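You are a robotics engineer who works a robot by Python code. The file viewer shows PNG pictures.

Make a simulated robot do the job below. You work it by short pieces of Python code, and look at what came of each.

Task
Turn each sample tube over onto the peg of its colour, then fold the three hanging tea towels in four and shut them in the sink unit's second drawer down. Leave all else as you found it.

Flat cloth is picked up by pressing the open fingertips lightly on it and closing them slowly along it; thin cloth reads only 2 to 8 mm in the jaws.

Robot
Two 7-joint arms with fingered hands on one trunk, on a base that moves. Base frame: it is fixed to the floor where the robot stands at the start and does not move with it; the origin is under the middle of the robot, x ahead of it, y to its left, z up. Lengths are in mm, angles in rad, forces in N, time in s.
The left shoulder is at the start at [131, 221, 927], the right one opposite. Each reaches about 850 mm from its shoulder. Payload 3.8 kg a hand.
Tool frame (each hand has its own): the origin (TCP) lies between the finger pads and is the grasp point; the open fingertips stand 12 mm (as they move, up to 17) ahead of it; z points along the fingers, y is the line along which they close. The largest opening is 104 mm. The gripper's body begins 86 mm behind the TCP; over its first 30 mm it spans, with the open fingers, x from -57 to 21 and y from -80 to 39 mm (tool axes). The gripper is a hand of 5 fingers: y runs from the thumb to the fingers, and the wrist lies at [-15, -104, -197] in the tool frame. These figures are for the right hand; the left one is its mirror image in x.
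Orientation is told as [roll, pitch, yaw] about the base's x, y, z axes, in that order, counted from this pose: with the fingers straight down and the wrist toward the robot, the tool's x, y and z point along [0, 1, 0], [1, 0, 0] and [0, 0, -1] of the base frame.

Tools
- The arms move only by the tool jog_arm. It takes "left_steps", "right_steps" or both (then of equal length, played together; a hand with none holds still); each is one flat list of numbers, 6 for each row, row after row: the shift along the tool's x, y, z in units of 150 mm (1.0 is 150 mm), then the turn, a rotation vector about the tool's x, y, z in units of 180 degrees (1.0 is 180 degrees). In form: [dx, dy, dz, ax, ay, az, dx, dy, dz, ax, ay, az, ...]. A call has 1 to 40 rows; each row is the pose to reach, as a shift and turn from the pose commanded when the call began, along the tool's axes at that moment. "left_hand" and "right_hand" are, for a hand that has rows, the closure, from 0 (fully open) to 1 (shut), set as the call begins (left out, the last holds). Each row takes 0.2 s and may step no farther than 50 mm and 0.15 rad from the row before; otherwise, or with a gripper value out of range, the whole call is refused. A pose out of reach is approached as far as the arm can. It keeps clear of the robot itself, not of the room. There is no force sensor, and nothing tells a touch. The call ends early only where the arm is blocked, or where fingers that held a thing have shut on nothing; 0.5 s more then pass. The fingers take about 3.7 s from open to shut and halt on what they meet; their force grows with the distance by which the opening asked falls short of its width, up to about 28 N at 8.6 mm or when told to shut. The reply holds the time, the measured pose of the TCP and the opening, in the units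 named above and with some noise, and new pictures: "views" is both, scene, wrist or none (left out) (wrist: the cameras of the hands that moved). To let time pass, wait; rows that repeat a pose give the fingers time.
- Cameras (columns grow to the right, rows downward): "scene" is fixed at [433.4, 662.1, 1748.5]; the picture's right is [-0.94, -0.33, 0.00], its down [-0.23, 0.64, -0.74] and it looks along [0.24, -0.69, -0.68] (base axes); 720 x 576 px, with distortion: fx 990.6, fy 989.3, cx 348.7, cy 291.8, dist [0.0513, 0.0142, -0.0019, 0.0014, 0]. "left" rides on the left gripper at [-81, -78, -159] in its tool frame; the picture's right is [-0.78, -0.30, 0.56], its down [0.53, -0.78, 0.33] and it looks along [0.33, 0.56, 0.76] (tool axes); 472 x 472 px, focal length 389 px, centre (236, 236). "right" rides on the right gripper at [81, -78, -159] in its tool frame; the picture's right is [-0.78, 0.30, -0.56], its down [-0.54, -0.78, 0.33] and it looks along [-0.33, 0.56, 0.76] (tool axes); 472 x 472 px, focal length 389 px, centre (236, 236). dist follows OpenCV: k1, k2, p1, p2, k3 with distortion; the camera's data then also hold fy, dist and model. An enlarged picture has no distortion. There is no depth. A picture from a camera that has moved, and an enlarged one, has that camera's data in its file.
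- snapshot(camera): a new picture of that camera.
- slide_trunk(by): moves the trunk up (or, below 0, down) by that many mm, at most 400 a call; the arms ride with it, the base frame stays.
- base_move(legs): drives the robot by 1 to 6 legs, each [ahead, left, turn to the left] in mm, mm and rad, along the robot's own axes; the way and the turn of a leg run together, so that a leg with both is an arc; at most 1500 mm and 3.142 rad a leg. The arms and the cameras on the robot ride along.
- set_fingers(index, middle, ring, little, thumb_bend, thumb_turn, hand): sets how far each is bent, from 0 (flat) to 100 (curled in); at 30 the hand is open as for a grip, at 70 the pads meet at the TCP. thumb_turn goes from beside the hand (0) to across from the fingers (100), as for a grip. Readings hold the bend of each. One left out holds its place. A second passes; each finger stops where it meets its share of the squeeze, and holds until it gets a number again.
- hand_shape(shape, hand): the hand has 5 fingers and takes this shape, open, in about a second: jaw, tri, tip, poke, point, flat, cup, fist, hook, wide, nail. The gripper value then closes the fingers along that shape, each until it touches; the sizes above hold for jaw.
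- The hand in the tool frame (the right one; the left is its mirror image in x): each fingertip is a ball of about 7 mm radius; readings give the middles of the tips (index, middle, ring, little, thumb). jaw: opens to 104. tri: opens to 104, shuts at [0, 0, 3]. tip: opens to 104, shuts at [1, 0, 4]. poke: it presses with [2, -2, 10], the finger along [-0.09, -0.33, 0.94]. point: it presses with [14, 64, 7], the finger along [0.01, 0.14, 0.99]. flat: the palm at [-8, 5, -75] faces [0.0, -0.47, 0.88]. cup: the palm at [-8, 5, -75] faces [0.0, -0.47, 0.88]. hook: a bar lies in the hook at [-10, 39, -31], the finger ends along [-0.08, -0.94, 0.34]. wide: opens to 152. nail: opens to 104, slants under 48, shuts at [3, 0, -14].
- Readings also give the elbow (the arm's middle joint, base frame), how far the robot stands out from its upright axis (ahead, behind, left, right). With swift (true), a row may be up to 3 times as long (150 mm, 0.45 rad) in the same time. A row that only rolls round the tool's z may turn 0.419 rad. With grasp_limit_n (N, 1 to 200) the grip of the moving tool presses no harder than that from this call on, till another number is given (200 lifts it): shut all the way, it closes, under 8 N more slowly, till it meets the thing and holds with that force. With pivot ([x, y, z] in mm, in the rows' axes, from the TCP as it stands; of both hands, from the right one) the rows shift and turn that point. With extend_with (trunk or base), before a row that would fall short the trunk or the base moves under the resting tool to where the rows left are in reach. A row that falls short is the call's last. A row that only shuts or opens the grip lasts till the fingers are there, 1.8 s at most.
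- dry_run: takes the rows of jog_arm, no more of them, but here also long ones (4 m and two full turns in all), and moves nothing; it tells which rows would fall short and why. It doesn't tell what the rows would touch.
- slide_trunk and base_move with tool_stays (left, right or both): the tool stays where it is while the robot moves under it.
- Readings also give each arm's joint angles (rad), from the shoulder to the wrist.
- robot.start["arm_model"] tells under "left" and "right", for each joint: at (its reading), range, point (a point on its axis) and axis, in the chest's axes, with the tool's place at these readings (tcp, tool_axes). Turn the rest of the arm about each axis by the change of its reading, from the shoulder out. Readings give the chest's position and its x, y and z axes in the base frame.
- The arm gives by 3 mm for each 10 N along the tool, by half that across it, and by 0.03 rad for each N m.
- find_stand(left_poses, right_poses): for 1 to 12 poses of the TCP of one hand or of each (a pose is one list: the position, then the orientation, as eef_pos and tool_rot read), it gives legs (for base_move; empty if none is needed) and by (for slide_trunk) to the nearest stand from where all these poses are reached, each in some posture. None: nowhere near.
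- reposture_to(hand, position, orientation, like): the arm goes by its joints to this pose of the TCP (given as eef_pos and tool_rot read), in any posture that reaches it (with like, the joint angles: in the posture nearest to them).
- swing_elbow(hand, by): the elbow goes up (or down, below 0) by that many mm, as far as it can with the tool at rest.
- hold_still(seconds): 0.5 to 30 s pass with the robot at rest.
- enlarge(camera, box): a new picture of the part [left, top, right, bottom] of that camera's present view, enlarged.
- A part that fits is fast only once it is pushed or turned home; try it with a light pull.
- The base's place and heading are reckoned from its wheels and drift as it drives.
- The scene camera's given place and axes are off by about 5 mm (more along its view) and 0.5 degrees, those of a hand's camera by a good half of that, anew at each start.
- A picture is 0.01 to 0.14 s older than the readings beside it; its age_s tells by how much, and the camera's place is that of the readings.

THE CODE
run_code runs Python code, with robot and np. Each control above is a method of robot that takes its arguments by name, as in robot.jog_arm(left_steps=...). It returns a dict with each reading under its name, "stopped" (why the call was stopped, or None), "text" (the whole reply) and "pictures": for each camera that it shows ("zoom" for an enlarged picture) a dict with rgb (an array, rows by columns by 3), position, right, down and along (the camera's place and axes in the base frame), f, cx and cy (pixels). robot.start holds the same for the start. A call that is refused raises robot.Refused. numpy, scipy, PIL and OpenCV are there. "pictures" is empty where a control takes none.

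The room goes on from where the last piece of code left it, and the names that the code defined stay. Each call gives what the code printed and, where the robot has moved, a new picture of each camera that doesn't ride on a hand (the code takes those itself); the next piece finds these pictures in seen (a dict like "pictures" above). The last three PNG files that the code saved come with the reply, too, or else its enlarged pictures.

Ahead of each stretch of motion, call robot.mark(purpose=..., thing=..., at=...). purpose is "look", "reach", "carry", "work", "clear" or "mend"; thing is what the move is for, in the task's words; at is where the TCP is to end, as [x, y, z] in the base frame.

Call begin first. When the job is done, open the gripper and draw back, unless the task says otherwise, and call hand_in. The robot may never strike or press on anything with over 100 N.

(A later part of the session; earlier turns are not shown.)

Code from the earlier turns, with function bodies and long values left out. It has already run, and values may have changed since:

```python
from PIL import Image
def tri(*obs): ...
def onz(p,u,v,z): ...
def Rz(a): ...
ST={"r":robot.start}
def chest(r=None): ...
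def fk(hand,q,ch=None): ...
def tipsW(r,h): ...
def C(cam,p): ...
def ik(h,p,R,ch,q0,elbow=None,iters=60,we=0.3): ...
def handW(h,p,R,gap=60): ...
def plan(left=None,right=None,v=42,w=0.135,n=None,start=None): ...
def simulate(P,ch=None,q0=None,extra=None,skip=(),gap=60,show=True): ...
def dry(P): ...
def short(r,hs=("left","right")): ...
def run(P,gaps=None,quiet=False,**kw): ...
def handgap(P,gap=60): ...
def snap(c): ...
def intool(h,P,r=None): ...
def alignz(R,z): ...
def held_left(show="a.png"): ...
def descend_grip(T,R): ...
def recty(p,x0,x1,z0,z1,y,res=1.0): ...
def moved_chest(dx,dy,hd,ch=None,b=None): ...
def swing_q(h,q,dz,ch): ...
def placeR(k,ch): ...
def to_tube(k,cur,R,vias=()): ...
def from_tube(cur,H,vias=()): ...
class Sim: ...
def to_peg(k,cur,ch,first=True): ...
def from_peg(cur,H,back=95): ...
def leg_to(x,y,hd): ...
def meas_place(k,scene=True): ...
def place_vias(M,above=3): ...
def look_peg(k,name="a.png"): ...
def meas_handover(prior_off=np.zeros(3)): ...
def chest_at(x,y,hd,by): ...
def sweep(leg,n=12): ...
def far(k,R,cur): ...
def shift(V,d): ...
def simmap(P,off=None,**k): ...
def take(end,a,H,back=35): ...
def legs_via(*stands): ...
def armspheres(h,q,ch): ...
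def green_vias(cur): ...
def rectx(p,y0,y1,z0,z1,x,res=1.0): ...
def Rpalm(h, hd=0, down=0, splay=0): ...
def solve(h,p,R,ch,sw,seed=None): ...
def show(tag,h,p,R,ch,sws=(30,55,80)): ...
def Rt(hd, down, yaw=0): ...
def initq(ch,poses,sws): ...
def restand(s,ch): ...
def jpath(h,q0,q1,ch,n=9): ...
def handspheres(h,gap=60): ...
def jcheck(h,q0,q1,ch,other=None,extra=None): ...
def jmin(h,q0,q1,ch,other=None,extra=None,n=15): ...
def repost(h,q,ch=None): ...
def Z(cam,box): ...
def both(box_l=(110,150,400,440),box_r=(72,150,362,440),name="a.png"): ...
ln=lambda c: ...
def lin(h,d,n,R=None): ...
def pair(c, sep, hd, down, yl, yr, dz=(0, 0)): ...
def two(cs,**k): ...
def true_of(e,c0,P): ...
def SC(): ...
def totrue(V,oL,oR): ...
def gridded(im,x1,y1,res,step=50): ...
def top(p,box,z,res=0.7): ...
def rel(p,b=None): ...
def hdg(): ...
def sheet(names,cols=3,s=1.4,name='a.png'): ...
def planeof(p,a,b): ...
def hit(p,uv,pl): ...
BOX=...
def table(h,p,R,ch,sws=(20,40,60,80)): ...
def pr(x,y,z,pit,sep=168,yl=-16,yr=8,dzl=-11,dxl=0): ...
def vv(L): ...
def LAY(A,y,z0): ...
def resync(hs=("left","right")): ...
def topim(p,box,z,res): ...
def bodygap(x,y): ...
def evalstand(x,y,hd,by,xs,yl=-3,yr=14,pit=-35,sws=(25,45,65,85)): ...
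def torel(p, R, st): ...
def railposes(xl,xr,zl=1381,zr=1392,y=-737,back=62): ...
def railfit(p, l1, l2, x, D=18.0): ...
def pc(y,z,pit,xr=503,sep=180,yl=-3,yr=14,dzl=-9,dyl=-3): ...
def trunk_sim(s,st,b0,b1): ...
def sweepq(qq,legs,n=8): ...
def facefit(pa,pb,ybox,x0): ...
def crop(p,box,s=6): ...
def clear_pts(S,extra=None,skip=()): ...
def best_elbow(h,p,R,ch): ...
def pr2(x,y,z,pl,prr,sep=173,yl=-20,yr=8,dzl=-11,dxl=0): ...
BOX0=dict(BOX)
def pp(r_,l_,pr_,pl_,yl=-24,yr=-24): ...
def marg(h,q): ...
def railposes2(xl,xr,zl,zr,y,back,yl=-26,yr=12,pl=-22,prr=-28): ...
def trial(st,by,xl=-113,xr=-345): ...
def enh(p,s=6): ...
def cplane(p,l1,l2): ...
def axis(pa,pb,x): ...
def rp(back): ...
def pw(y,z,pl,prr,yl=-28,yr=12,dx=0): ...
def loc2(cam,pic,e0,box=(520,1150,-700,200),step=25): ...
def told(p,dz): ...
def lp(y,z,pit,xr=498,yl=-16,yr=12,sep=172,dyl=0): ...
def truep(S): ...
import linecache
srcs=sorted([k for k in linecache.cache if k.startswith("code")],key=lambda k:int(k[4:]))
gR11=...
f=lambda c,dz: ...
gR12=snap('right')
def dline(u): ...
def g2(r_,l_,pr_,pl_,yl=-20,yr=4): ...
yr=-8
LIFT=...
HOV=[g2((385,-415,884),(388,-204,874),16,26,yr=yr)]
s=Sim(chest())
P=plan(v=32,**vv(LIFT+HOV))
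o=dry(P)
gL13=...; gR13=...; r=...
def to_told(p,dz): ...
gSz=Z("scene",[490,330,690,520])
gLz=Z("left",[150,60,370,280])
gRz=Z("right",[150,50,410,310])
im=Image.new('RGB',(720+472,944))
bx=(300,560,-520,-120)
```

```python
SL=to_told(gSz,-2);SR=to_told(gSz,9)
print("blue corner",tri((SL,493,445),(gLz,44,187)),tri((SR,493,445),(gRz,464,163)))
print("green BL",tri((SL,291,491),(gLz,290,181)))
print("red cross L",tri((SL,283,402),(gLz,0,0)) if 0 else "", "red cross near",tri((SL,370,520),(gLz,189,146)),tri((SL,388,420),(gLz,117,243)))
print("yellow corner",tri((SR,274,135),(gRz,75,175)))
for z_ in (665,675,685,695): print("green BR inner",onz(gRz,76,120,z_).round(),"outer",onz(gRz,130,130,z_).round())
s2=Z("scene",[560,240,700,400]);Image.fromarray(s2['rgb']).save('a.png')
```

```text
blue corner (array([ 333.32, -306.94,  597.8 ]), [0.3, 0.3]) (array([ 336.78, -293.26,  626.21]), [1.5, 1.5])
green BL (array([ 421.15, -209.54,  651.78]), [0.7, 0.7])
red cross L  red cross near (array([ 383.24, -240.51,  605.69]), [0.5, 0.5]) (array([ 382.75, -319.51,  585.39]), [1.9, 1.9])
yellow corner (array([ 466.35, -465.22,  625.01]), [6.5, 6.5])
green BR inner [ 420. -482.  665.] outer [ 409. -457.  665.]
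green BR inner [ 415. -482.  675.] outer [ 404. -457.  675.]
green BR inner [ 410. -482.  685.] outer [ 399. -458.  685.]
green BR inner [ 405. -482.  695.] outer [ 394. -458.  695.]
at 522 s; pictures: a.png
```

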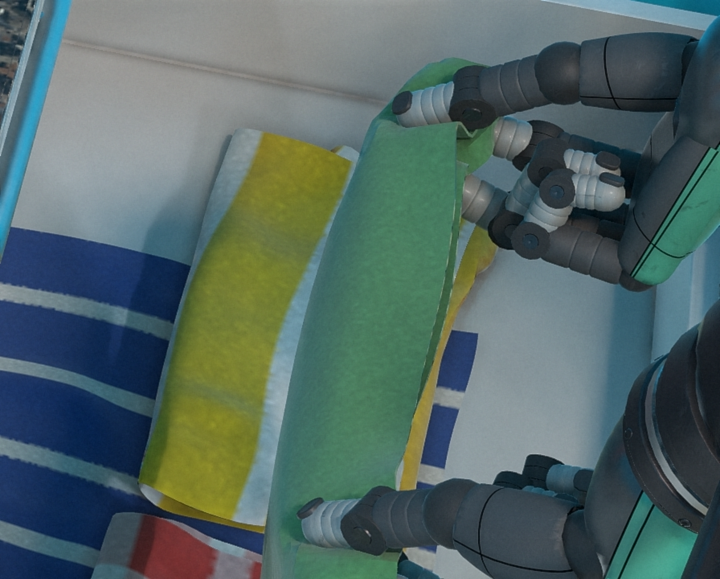

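```python
def g3(x,z,dy,pr_,pl_,dxl=-4,yr=-10): return g2((x,-415+dy,z),(x+dxl,-204+dy,z-12),pr_,pl_,yr=yr)
OUT=[g3(340,872,2,24,28),g3(366,851,2,26,29),g3(396,834,0,28,31),g3(444,792,-5,33,34),g3(497,745,-12,38,38,dxl=0)]
BACK=[g3(470,722,-18,44,44,dxl=-3),g3(436,690,-23,49,49,dxl=-8)]
P0=plan(v=20,**vv(OUT[:1]));P1=plan(v=20,start={h:P0[h][-1] for h in P0},**vv(OUT[1:]));P2=plan(v=20,start={h:P1[h][-1] for h in P1},**vv(BACK))
BOXT={k_:(b[0]-8,b[1]-8,b[2]-16,b[3]-16,b[4],b[5]) for k_,b in BOX0.items() if k_ not in("green","rail1")};BOXT["h1"]=(524,560,-540,-330,802,832);BOX.update(BOXT)
s=Sim(chest())
for Pk in (P0,P1,P2):
    s.q.update(simulate(Pk,s.ch,s.q,gap=0))
P={h:P0[h]+P1[h]+P2[h] for h in P0};print(len(P["left"]));o=dry(P)
print([p.round().tolist() for p,R in P["right"]])
```

```text
left 4 rows; hand (107, 'dfront:13', 3) arm (218, 'dfront:9', 2) err 0.0 jm 0.3 q [ 0.85  0.42 -0.98  2.17 -2.56  1.68  0.99] elbow [131. 138. 904.]
right 4 rows; hand (117, 'dfront:16', 3) arm (62, 'green:6', 1) err 0.0 jm 0.13 q [ 0.56  0.89 -0.58  2.39  0.55 -1.77 -2.13] elbow [  21. -614.  939.]
left 12 rows; hand (39, 'dleft:13', 10) arm (78, 'slab:13', 11) err 0.0 jm 0.3 q [ 1.01  0.15 -0.95  1.22 -2.39  1.3   0.56] elbow [171.  62. 926.]
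right 12 rows; hand (30, 'h1:27', 11) arm (66, 'green:6', 0) err 0.0 jm 0.16 q [ 0.89  0.51 -0.76  1.43  0.56 -1.55 -2.5 ] elbow [ 116. -525.  925.]
left 6 rows; hand (33, 'dleft:12', 3) arm (80, 'slab:13', 0) err 0.0 jm 0.48 q [ 0.91  0.15 -0.97  1.25 -2.33  1.37  0.61] elbow [150.  60. 903.]
right 6 rows; hand (35, 'h1:26', 0) arm (82, 'slab:13', 0) err 0.0 jm 0.38 q [ 0.8   0.55 -0.76  1.45  0.64 -1.62 -2.52] elbow [  94. -535.  912.]
22
DRY: every row is in reach
[[378.0, -415.0, 882.0], [362.0, -414.0, 878.0], [347.0, -413.0, 874.0], [340.0, -413.0, 872.0], [347.0, -413.0, 867.0], [359.0, -413.0, 856.0], [375.0, -414.0, 846.0], [392.0, -415.0, 836.0], [407.0, -416.0, 824.0], [421.0, -418.0, 812.0], [436.0, -419.0, 799.0], [450.0, -421.0, 787.0], [464.0, -423.0, 774.0], [478.0, -425.0, 761.0], [491.0, -426.0, 751.0], [497.0, -427.0, 745.0], [491.0, -428.0, 740.0], [479.0, -431.0, 730.0], [466.0, -433.0, 718.0], [453.0, -436.0, 706.0], [442.0, -437.0, 696.0], [436.0, -438.0, 690.0]]
at 522 s; pictures: scene
```

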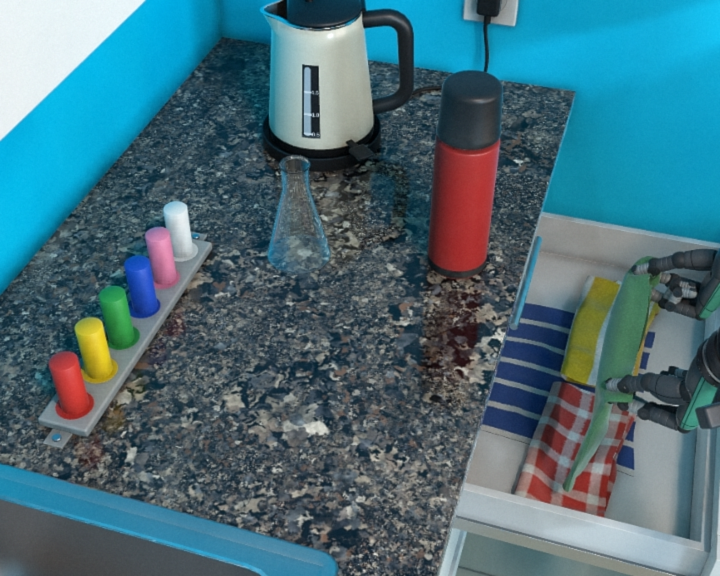

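```python
robot.mark(purpose="work",thing="green tea towel, second fold",at=[415.,-438.,672.])
r=run({h:P0[h]+P1[h] for h in P0})
gL14=snap('left');gR14=snap('right');sheet([gL14,gR14],2,1.6)
gSz=Z("scene",[490,330,690,520]);Image.fromarray(gSz['rgb']).save('b.png')
```

```text
t 525.4 stopped None chest [-101.5, -172.2, 1118.7] base [-120.1, -172.7, -0.028]
   left [496.4, -215.8, 729.3] [0.338, 0.902, 3.129] gap 0.0 elb [175.9, 66.2, 932.8] q [1.04, 0.171, -1.014, 1.206, -2.34, 1.276, 0.581]
   right [498.2, -427.1, 743.8] [0.181, 0.914, -3.135] gap 0.0 elb [116.1, -525.1, 924.8] q [0.892, 0.513, -0.763, 1.429, 0.555, -1.538, -2.499]
at 525 s; pictures: scene, right.png, a.png, b.png
```

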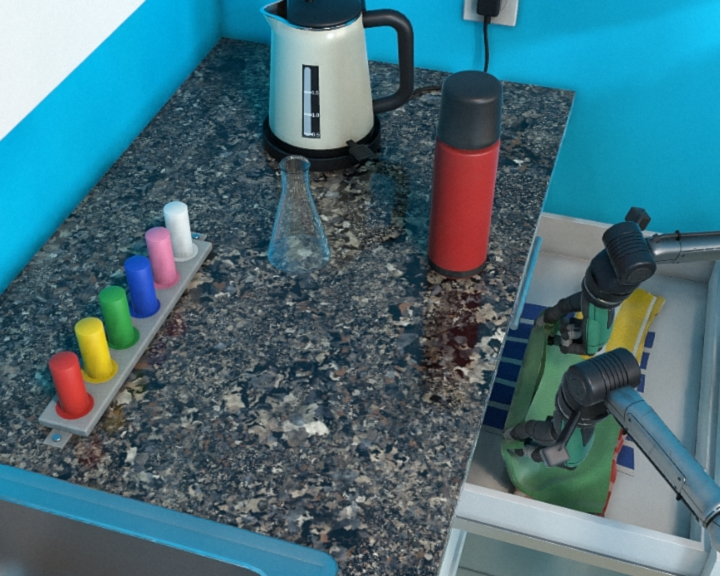

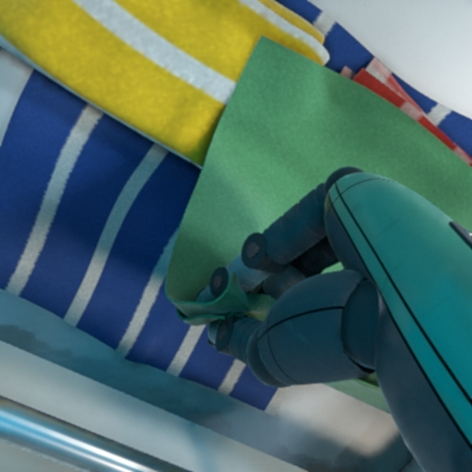

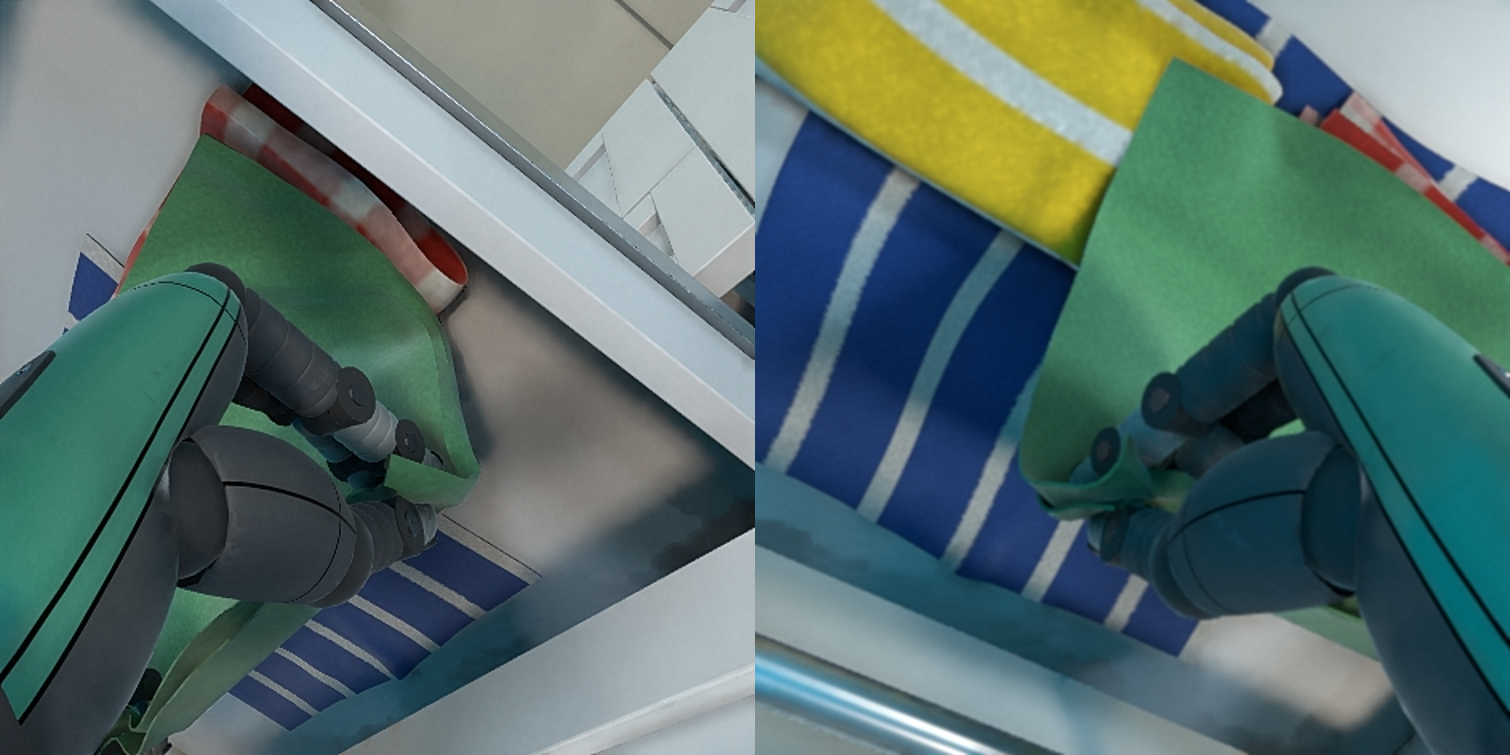

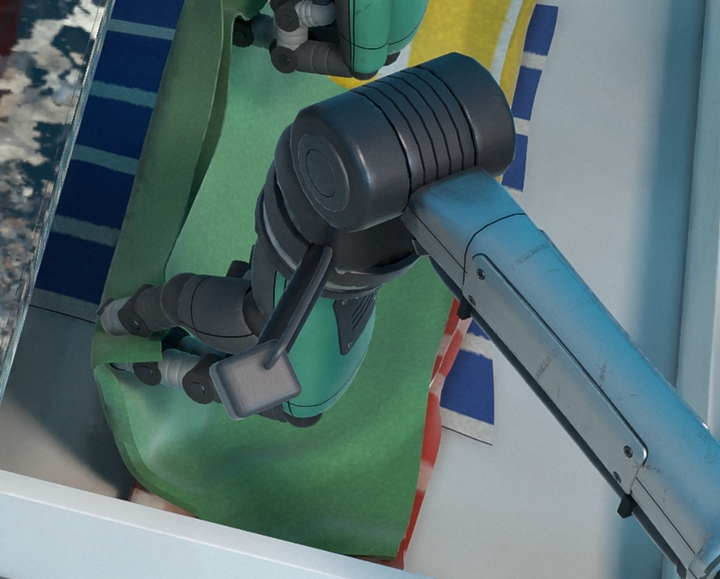

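```python
Lc=C('left',gL14);Rc=C('right',gR14)
print("left corner",[onz(Lc,128,84,z_).round() for z_ in(630,640,650)])
print("right corner",[onz(Rc,262,37,z_).round() for z_ in(640,650,660)])
print("tri left",tri((Lc,128,84),(to_told(gSz,-2),402,558)))
print("red ref",tri((Lc,135,53),(gLz,213,48)),tri((Lc,290,178),(gLz,425,206)))
print("blue corner",tri((Lc,55,146),(gLz,44,187)), "R: red corner",tri((Rc,375,57),(gRz,283,54)))
bx=(300,560,-520,-120)
Image.fromarray(np.vstack([topim(Lc,bx,640,0.5),topim(Rc,bx,648,0.5)])).save('b.png')
```

```text
left corner [array([ 366., -208.,  630.]), array([ 369., -203.,  640.]), array([ 373., -198.,  650.])]
right corner [array([ 372., -479.,  640.]), array([ 373., -479.,  650.]), array([ 375., -479.,  660.])]
tri left (array([ 368.32, -204.89,  633.22]), [1.5, 1.5])
red ref (array([ 362.81, -186.67,  631.75]), [0.6, 0.6]) (array([ 486.15, -190.33,  633.1 ]), [0.0, 0.0])
blue corner (array([ 331.77, -292.74,  621.68]), [0.1, 0.1]) R: red corner (array([ 343.98, -410.1 ,  635.45]), [0.4, 0.4])
at 525 s; pictures: b.png
```

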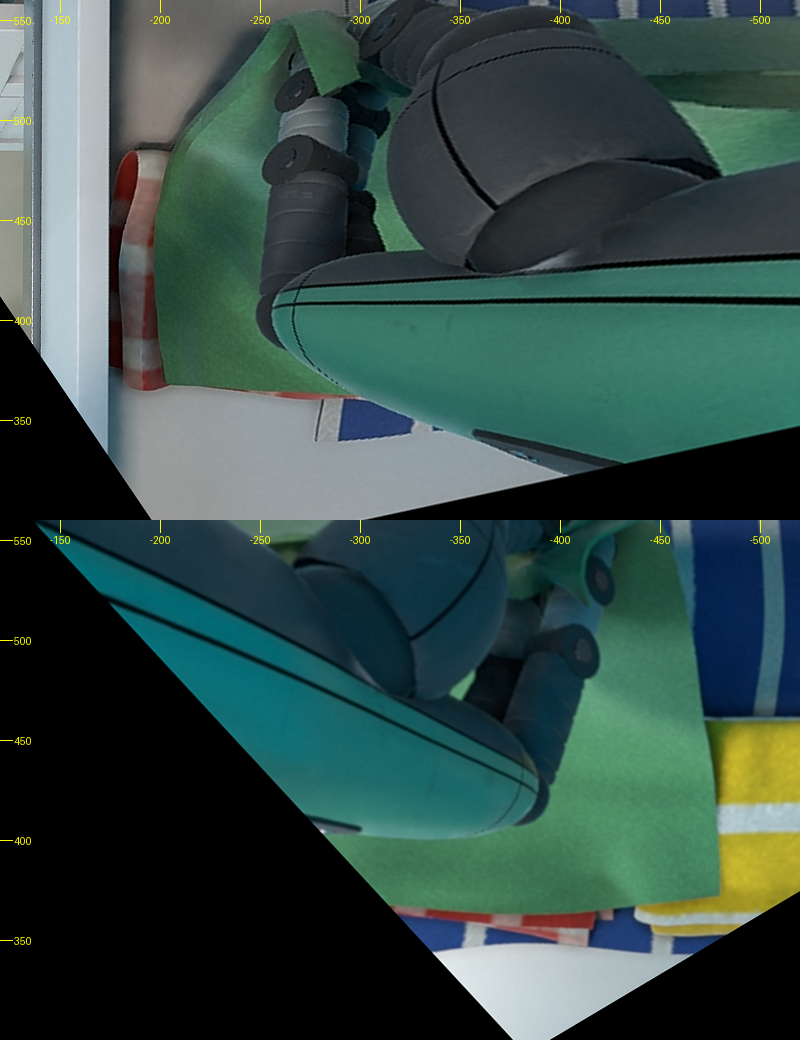

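```python
BACK=[g2((470,-433,726),(466,-222,715),44,44,yr=-10),g2((432,-439,698),(425,-228,688),49,49,yr=-10),g2((402,-441,676),(394,-230,667),50,50,yr=-10)]
P=plan(v=18,**vv(BACK));simulate(P,gap=0);o=dry(P)
r=run(P)
gL15=snap('left');gR15=snap('right');sheet([gL15,gR15],2,1.7)
print(np.round(tipsW(r,'left')),np.round(tipsW(r,'right')))
```

```text
left 9 rows; hand (28, 'dfloor:15', 8) arm (80, 'slab:13', 0) err 0.0 jm 0.53 q [ 0.88  0.21 -1.05  1.36 -2.31  1.35  0.7 ] elbow [142.  77. 897.]
right 9 rows; hand (34, 'h1:26', 0) arm (83, 'slab:13', 0) err 0.0 jm 0.37 q [ 0.71  0.62 -0.76  1.57  0.64 -1.62 -2.47] elbow [  71. -550.  906.]
DRY: every row is in reach
t 527.6 stopped None chest [-101.6, -172.2, 1119.2] base [-120.0, -172.7, -0.028]
   left [393.9, -230.1, 664.1] [0.347, 0.697, -3.14] gap 0.0 elb [143.0, 77.0, 899.1] q [0.88, 0.208, -1.066, 1.351, -2.3, 1.342, 0.709]
   right [402.9, -441.1, 674.2] [0.174, 0.703, -3.14] gap 0.0 elb [69.0, -549.0, 904.1] q [0.695, 0.607, -0.749, 1.562, 0.63, -1.618, -2.48]
[[ 396. -222.  658.]
 [ 394. -238.  661.]
 [ 352. -230.  721.]
 [ 347. -241.  727.]
 [ 405. -232.  668.]] [[ 404. -451.  672.]
 [ 406. -430.  668.]
 [ 367. -405.  723.]
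 [ 367. -393.  726.]
 [ 411. -440.  677.]]
at 528 s; pictures: scene, left.png, right.png, a.png
```

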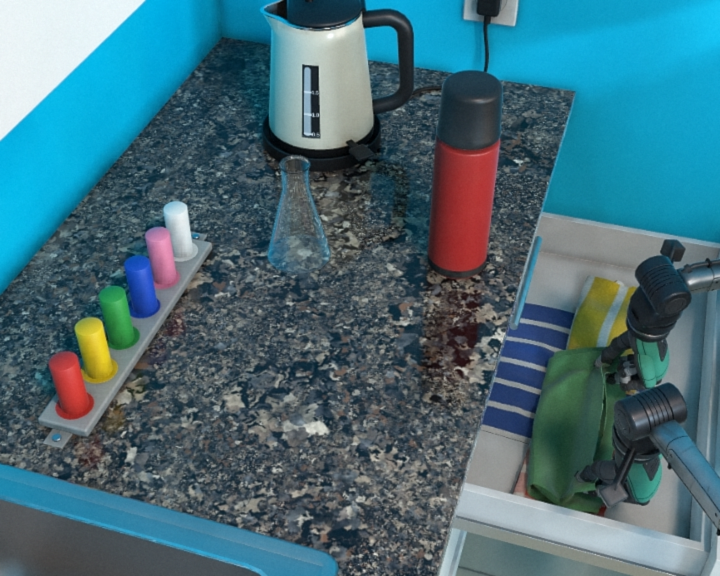

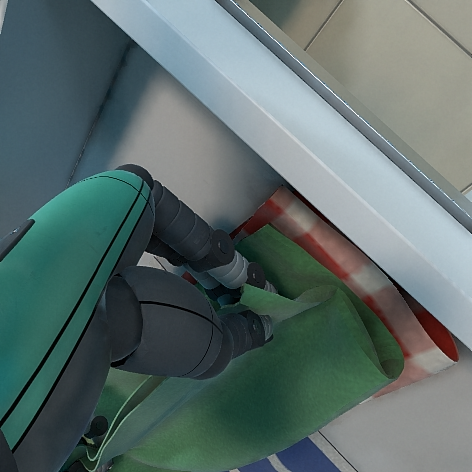

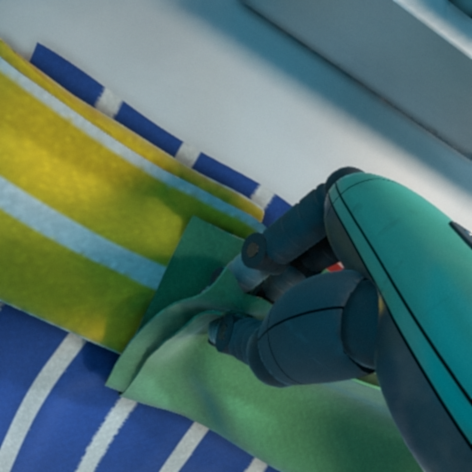

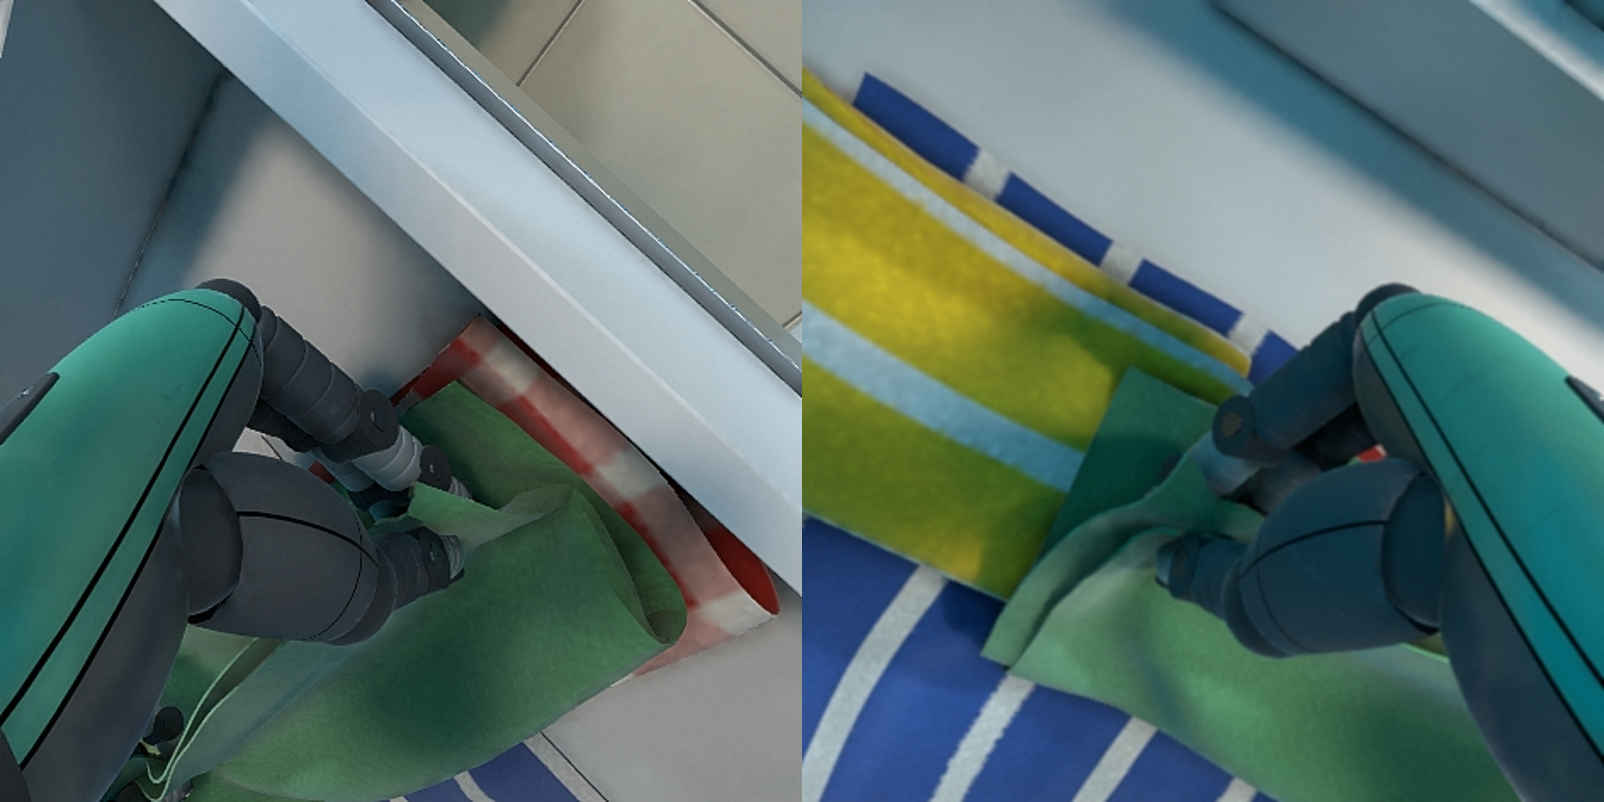

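```python
L5c=C('left',gL15);R5c_=C('right',gR15)
print("left corner",tri((L5c,268,224),(Lc,128,84)),"right corner",tri((R5c_,194,215),(Rc,262,37)))
print("crease L",onz(L5c,400,375,645).round(),"crease R",onz(R5c_,106,385,645).round())
a,b=both((180,190,420,430),(80,190,320,430));sheet([a,b],2,1.6)
gSz=Z("scene",[500,330,680,520]);Image.fromarray(gSz['rgb']).save('b.png')
```

```text
left corner (array([ 373.81, -196.04,  651.61]), [0.8, 0.8]) right corner (array([ 371.77, -478.33,  638.26]), [0.2, 0.2])
crease L [ 473. -211.  645.] crease R [ 480. -475.  645.]
at 531 s; pictures: a.png, b.png
```

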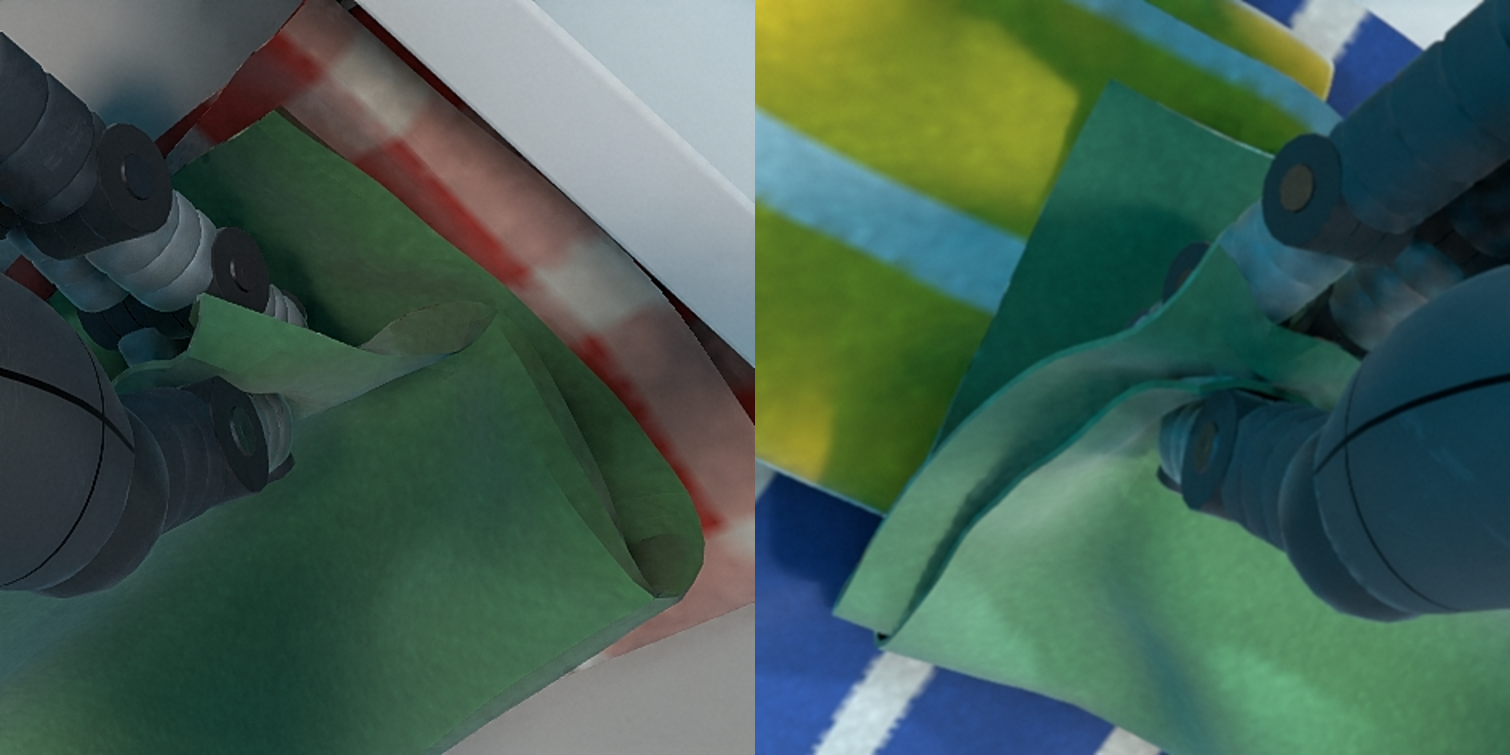

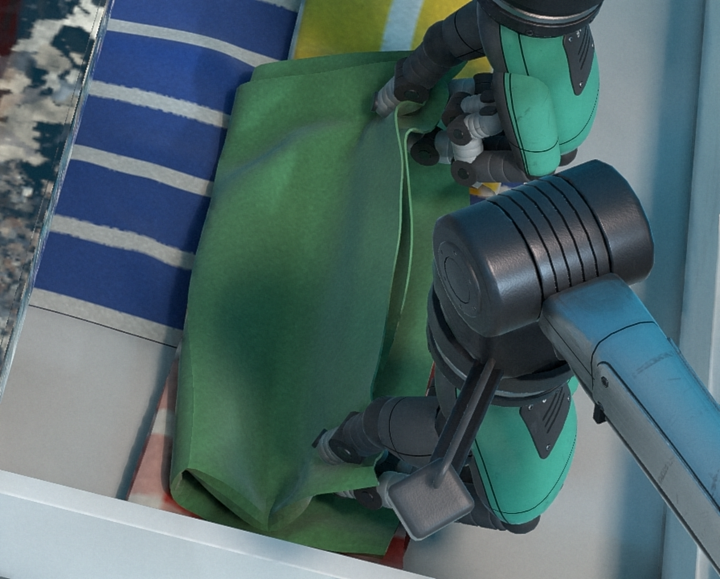

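```python
E=g2((395,-443,670),(388,-228,663),50,50,yr=-10)
Pa=plan(v=6,**vv([E]));e0={h:Pa[h][-1] for h in Pa}
P1={h:[(e0[h][0]+np.array([-1,0,4])*t,e0[h][1]) for t in np.linspace(0,1,6)[1:]] for h in e0}
e={h:P1[h][-1] for h in P1}
P2=plan(left=[(e['left'][0]+[-36,-4,14],e['left'][1]),(e['left'][0]+[-40,-8,70],e['left'][1])],right=[(e['right'][0]+[-44,0,14],e['right'][1]),(e['right'][0]+[-48,0,70],e['right'][1])],v=14,start=e)
Q={h:Pa[h]+P1[h]+P2[h] for h in P1};simulate(Q,gap=24);o=dry(Q)
if "every row" in o["text"]:
    r=run(Pa)
    robot.mark(purpose="clear",thing="green tea towel",at=P2["right"][-1][0].round().tolist())
    r=run({h:P1[h]+P2[h] for h in P1},gaps={"left":24,"right":24})
    gL16=snap('left');gR16=snap('right');sheet([gL16,gR16],2,1.7)
    gSz=Z("scene",[490,300,700,520]);Image.fromarray(gSz['rgb']).save('b.png')
```

```text
left 17 rows; hand (16, 'dfloor:15', 2) arm (109, 'dfront:11', 2) err 0.0 jm 0.47 q [ 0.87  0.28 -1.05  1.68 -2.3   1.53  0.89] elbow [140.  98. 900.]
right 17 rows; hand (22, 'dfwall:12', 11) arm (99, 'green:6', 16) err 0.0 jm 0.21 q [ 0.61  0.77 -0.66  1.93  0.73 -1.8  -2.36] elbow [  39. -587.  919.]
DRY: every row is in reach
t 534.2 stopped None chest [-101.7, -172.2, 1119.2] base [-120.1, -172.7, -0.028]
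   left [387.0, -228.0, 659.9] [0.347, 0.697, -3.14] gap 0.0 elb [139.0, 81.1, 895.9] q [0.864, 0.222, -1.072, 1.374, -2.307, 1.337, 0.717]
   right [396.4, -442.5, 668.8] [0.173, 0.703, -3.14] gap 0.0 elb [63.0, -551.9, 902.9] q [0.674, 0.623, -0.749, 1.581, 0.628, -1.604, -2.473]
t 538.0 stopped None chest [-101.4, -172.2, 1118.4] base [-120.1, -172.7, -0.028]
   left [346.7, -235.8, 734.0] [0.349, 0.696, -3.14] gap 25.0 elb [138.1, 97.0, 897.0] q [0.86, 0.276, -1.037, 1.682, -2.307, 1.538, 0.888]
   right [347.0, -444.0, 743.0] [0.174, 0.697, -3.142] gap 25.9 elb [40.1, -587.9, 919.9] q [0.616, 0.773, -0.665, 1.927, 0.74, -1.798, -2.358]
at 538 s; pictures: scene, right.png, a.png, b.png
```

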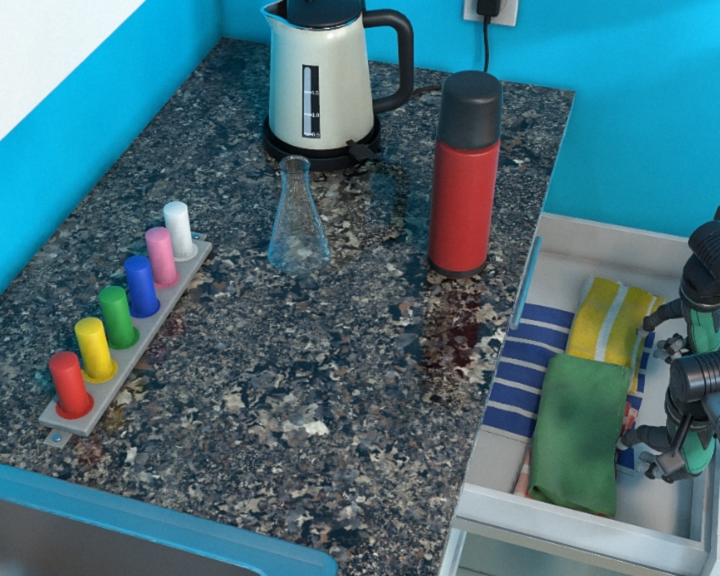

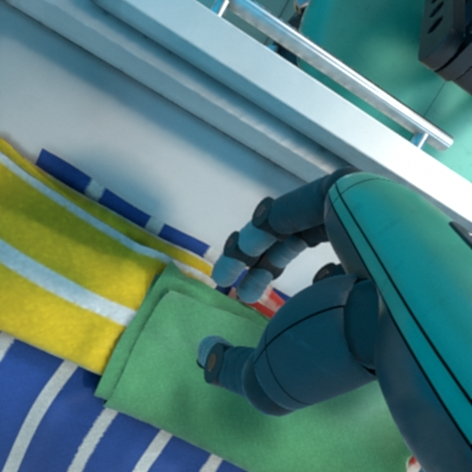

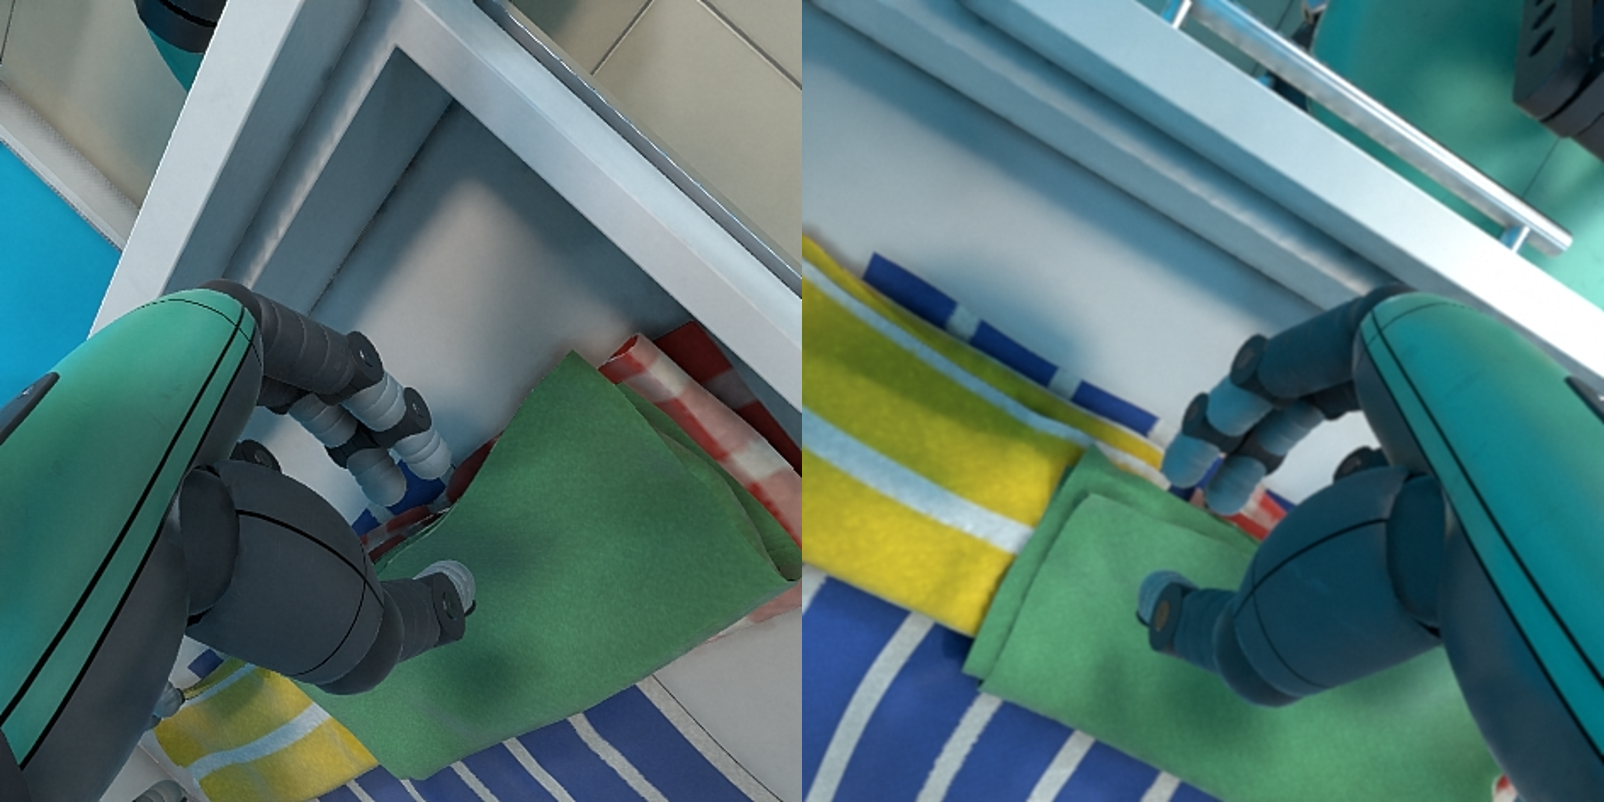

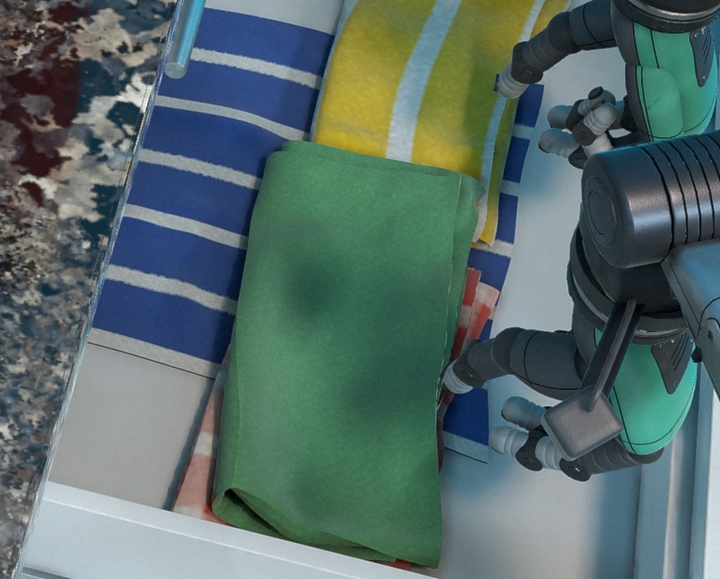

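```python
R6c_=C('right',gR16);R3c_=C('right',gR13)
zz=Z("right",[160,0,472,250]);Image.fromarray(np.asarray(zz['rgb'])).resize((944,944)).save('a.png')
im=topim(R6c_,(130,330,-600,-280),750,0.4);Image.fromarray(im).save('b.png')
print("handle ends",onz(R6c_,449,142,667).round(),onz(R6c_,240,3,667).round())
print("top handle",tri((R3c_,10,260),(R6c_,0,0)) if 0 else "",onz(R3c_,10,260,821).round(),onz(R3c_,226,360,821).round())
for n in ("gR11","gR12"): pass
sheet([gR11,gR12,gR13],3,1.1,'c.png')
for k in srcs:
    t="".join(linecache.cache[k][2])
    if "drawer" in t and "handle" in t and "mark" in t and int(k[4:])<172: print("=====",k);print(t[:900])
```

```text
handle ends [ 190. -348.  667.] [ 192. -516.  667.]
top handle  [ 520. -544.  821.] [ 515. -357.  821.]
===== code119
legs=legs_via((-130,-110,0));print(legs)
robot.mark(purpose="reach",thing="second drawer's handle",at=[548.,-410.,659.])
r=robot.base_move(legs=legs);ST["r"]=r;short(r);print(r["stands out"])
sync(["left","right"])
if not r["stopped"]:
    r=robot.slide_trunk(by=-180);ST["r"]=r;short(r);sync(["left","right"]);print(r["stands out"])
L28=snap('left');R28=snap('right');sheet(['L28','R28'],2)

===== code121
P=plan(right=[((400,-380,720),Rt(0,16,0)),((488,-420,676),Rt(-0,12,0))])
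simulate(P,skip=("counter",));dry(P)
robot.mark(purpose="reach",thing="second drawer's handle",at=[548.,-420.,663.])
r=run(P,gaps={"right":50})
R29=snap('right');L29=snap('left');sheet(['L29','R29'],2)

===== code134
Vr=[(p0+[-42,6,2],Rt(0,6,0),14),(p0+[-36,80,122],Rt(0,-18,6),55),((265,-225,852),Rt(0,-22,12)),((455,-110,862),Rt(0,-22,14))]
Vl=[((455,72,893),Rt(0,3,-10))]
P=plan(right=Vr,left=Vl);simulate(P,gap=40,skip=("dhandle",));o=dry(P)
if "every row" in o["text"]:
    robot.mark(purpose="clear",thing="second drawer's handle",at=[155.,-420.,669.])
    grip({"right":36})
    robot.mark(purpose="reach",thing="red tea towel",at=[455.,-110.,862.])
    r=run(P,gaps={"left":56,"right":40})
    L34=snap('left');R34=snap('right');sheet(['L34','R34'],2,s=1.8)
at 538 s; pictures: a.png, b.png, c.png
```

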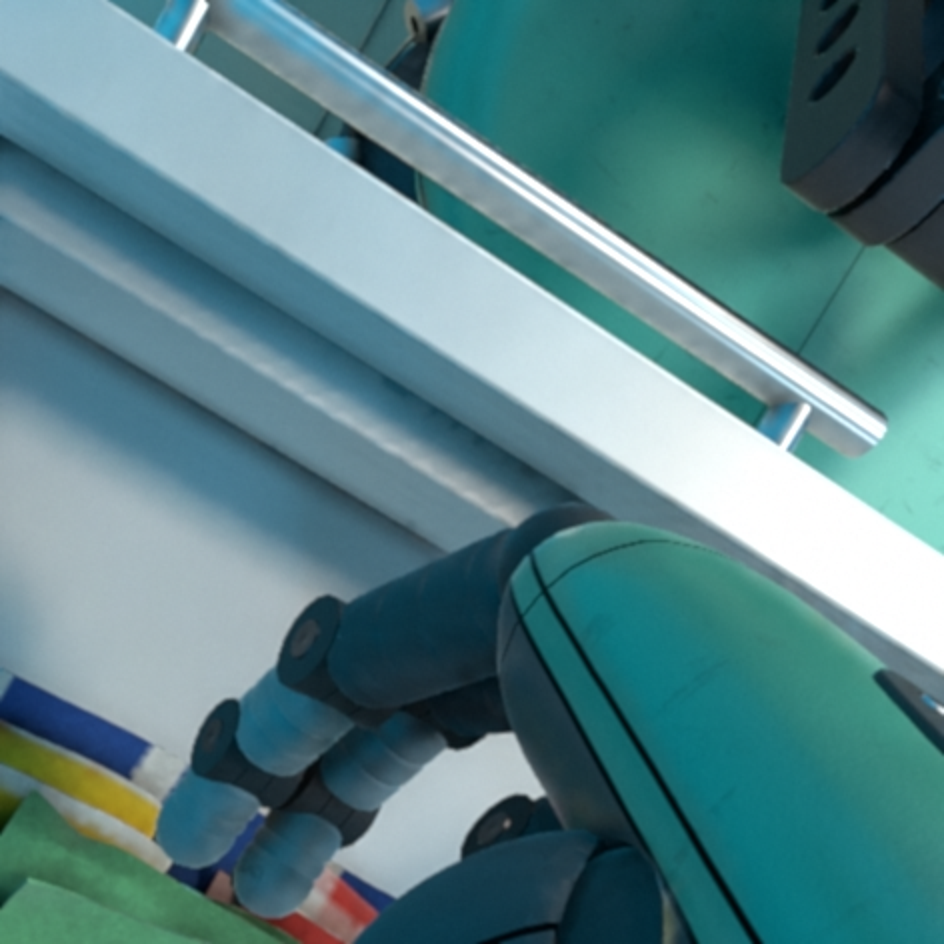

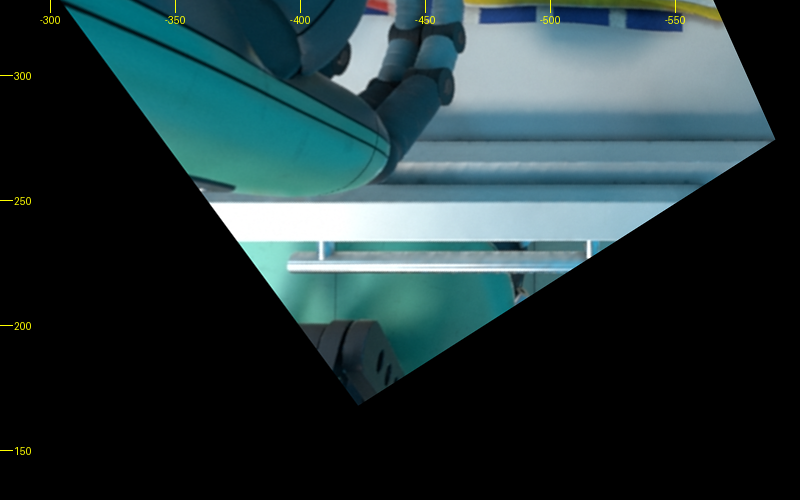

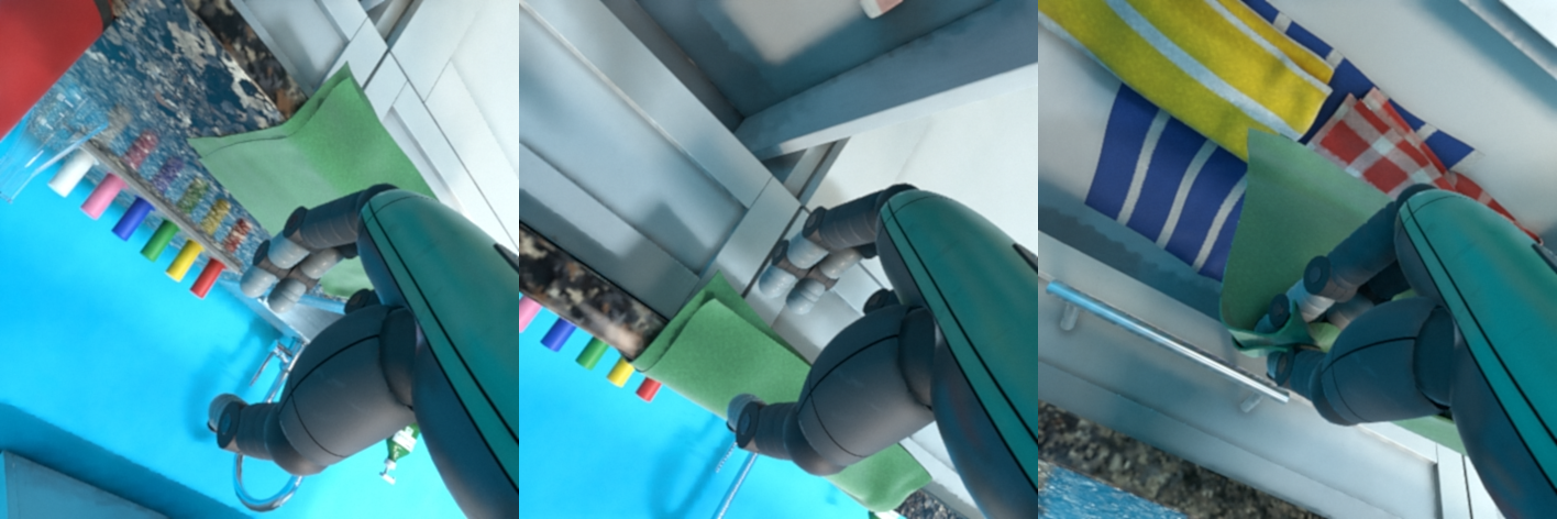

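```python
BOX["dfront"]=(230,250,-781,-102,600,750);BOX["dhandle"]=(184,232,-545,-343,659,675);BOX["h1"]=(510,556,-548,-350,810,830);BOX["cab"]=(553,1142,-806,1184,100,884);BOX["slab"]=(524,1142,-806,1184,887,920)
Vr=[((335,-444,800),Rt(0,50,-10)),((235,-440,812),Rt(0,48,-14)),((192,-438,775),Rt(0,46,-14)),((203,-436,729),Rt(0,42,-12))]
Vl=[((340,-228,815),Rt(0,46,-20)),((330,-120,870),Rt(0,36,-24)),((320,0,880),Rt(0,28,-26))]
s=Sim(chest());PA=s.go("over",gap=10,but="all",v=28,left=Vl,right=Vr);print(handgap(PA,24));o=dry(PA)
q=np.array(ST["r"]["right_joint angles"])
for p,R in PA["right"]:
    q,e=ik("right",p,R,chest(),q);print(p.round(),fk("right",q,chest())[2][3].round(),q.round(2),clear_pts(handW("right",p,R,10)))
Vp=[((230,-436,728),Rt(0,40,-10)),((400,-436,727),Rt(0,16,0)),((532,-436,727),Rt(0,12,0))]
PB=s.go("push",gap=0,but="all",v=22,skip=("dfront","dfwall","dhandle","dfloor","dleft","dright"),right=Vp)
o=dry({"right":PA["right"]+PB["right"]}) if len(PA["right"]+PB["right"])<=40 else print("long")
```

```text
over: left 13 rows; hand (32, 'dfront:16', 0) arm (149, 'dfront:10', 0) err 0.0 jm 0.07 q [ 0.41  1.32 -0.39  2.45 -1.94  1.16  0.63] elbow [  -3.  326. 1036.]
right 13 rows; hand (9, 'dfront:28', 12) arm (17, 'green:6', 10) err 26.4 jm 0.03 q [ 0.12  1.09 -0.64  2.45  0.5  -1.6  -2.  ] elbow [ -61. -646.  960.]
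(103, 0)
DRY: every row is in reach
[ 345. -444.  752.] [  41. -590.  922.] [ 0.62  0.78 -0.65  1.95  0.75 -1.82 -2.35] (34, 'dfront:13')
[ 341. -444.  770.] [  42. -593.  926.] [ 0.63  0.79 -0.63  1.99  0.78 -1.86 -2.34] (39, 'dfront:13')
[ 333. -444.  790.] [  41. -597.  930.] [ 0.64  0.81 -0.61  2.05  0.81 -1.91 -2.31] (48, 'dfront:16')
[ 315. -443.  801.] [  33. -604.  933.] [ 0.6   0.84 -0.58  2.13  0.83 -1.94 -2.27] (50, 'dfront:16')
[ 294. -442.  805.] [  21. -611.  935.] [ 0.56  0.88 -0.57  2.22  0.83 -1.95 -2.21] (43, 'dfront:17')
[ 273. -442.  807.] [   9. -618.  938.] [ 0.5   0.91 -0.55  2.3   0.83 -1.96 -2.16] (41, 'dfront:18')
[ 251. -441.  808.] [  -3. -625.  942.] [ 0.44  0.95 -0.54  2.38  0.82 -1.96 -2.11] (38, 'dfront:18')
[ 230. -440.  804.] [ -17. -632.  947.] [ 0.38  0.99 -0.53  2.45  0.8  -1.94 -2.06] (35, 'dfront:18')
[ 213. -439.  793.] [ -32. -639.  954.] [ 0.3   1.04 -0.54  2.48  0.75 -1.88 -2.02] (30, 'dfront:18')
[ 199. -438.  777.] [ -46. -645.  961.] [ 0.22  1.08 -0.56  2.48  0.69 -1.81 -1.99] (31, 'dfront:18')
[ 197. -437.  756.] [ -55. -647.  963.] [ 0.16  1.1  -0.59  2.48  0.6  -1.72 -1.99] (18, 'dfront:28')
[ 201. -436.  738.] [ -59. -646.  962.] [ 0.13  1.1  -0.62  2.47  0.53 -1.64 -1.99] (11, 'dfront:28')
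[ 203. -436.  729.] [ -61. -646.  960.] [ 0.12  1.09 -0.64  2.45  0.5  -1.6  -2.  ] (9, 'dfront:28')
push: right 17 rows; hand (9, 'cab:28', 16) arm (21, 'green:6', 0) err 0.0 jm 0.08 q [ 0.67  0.63 -0.71  1.51  0.38 -0.92 -2.52] elbow [  62. -554.  903.]
DRY: every row is in reach
at 538 s; pictures: scene
```

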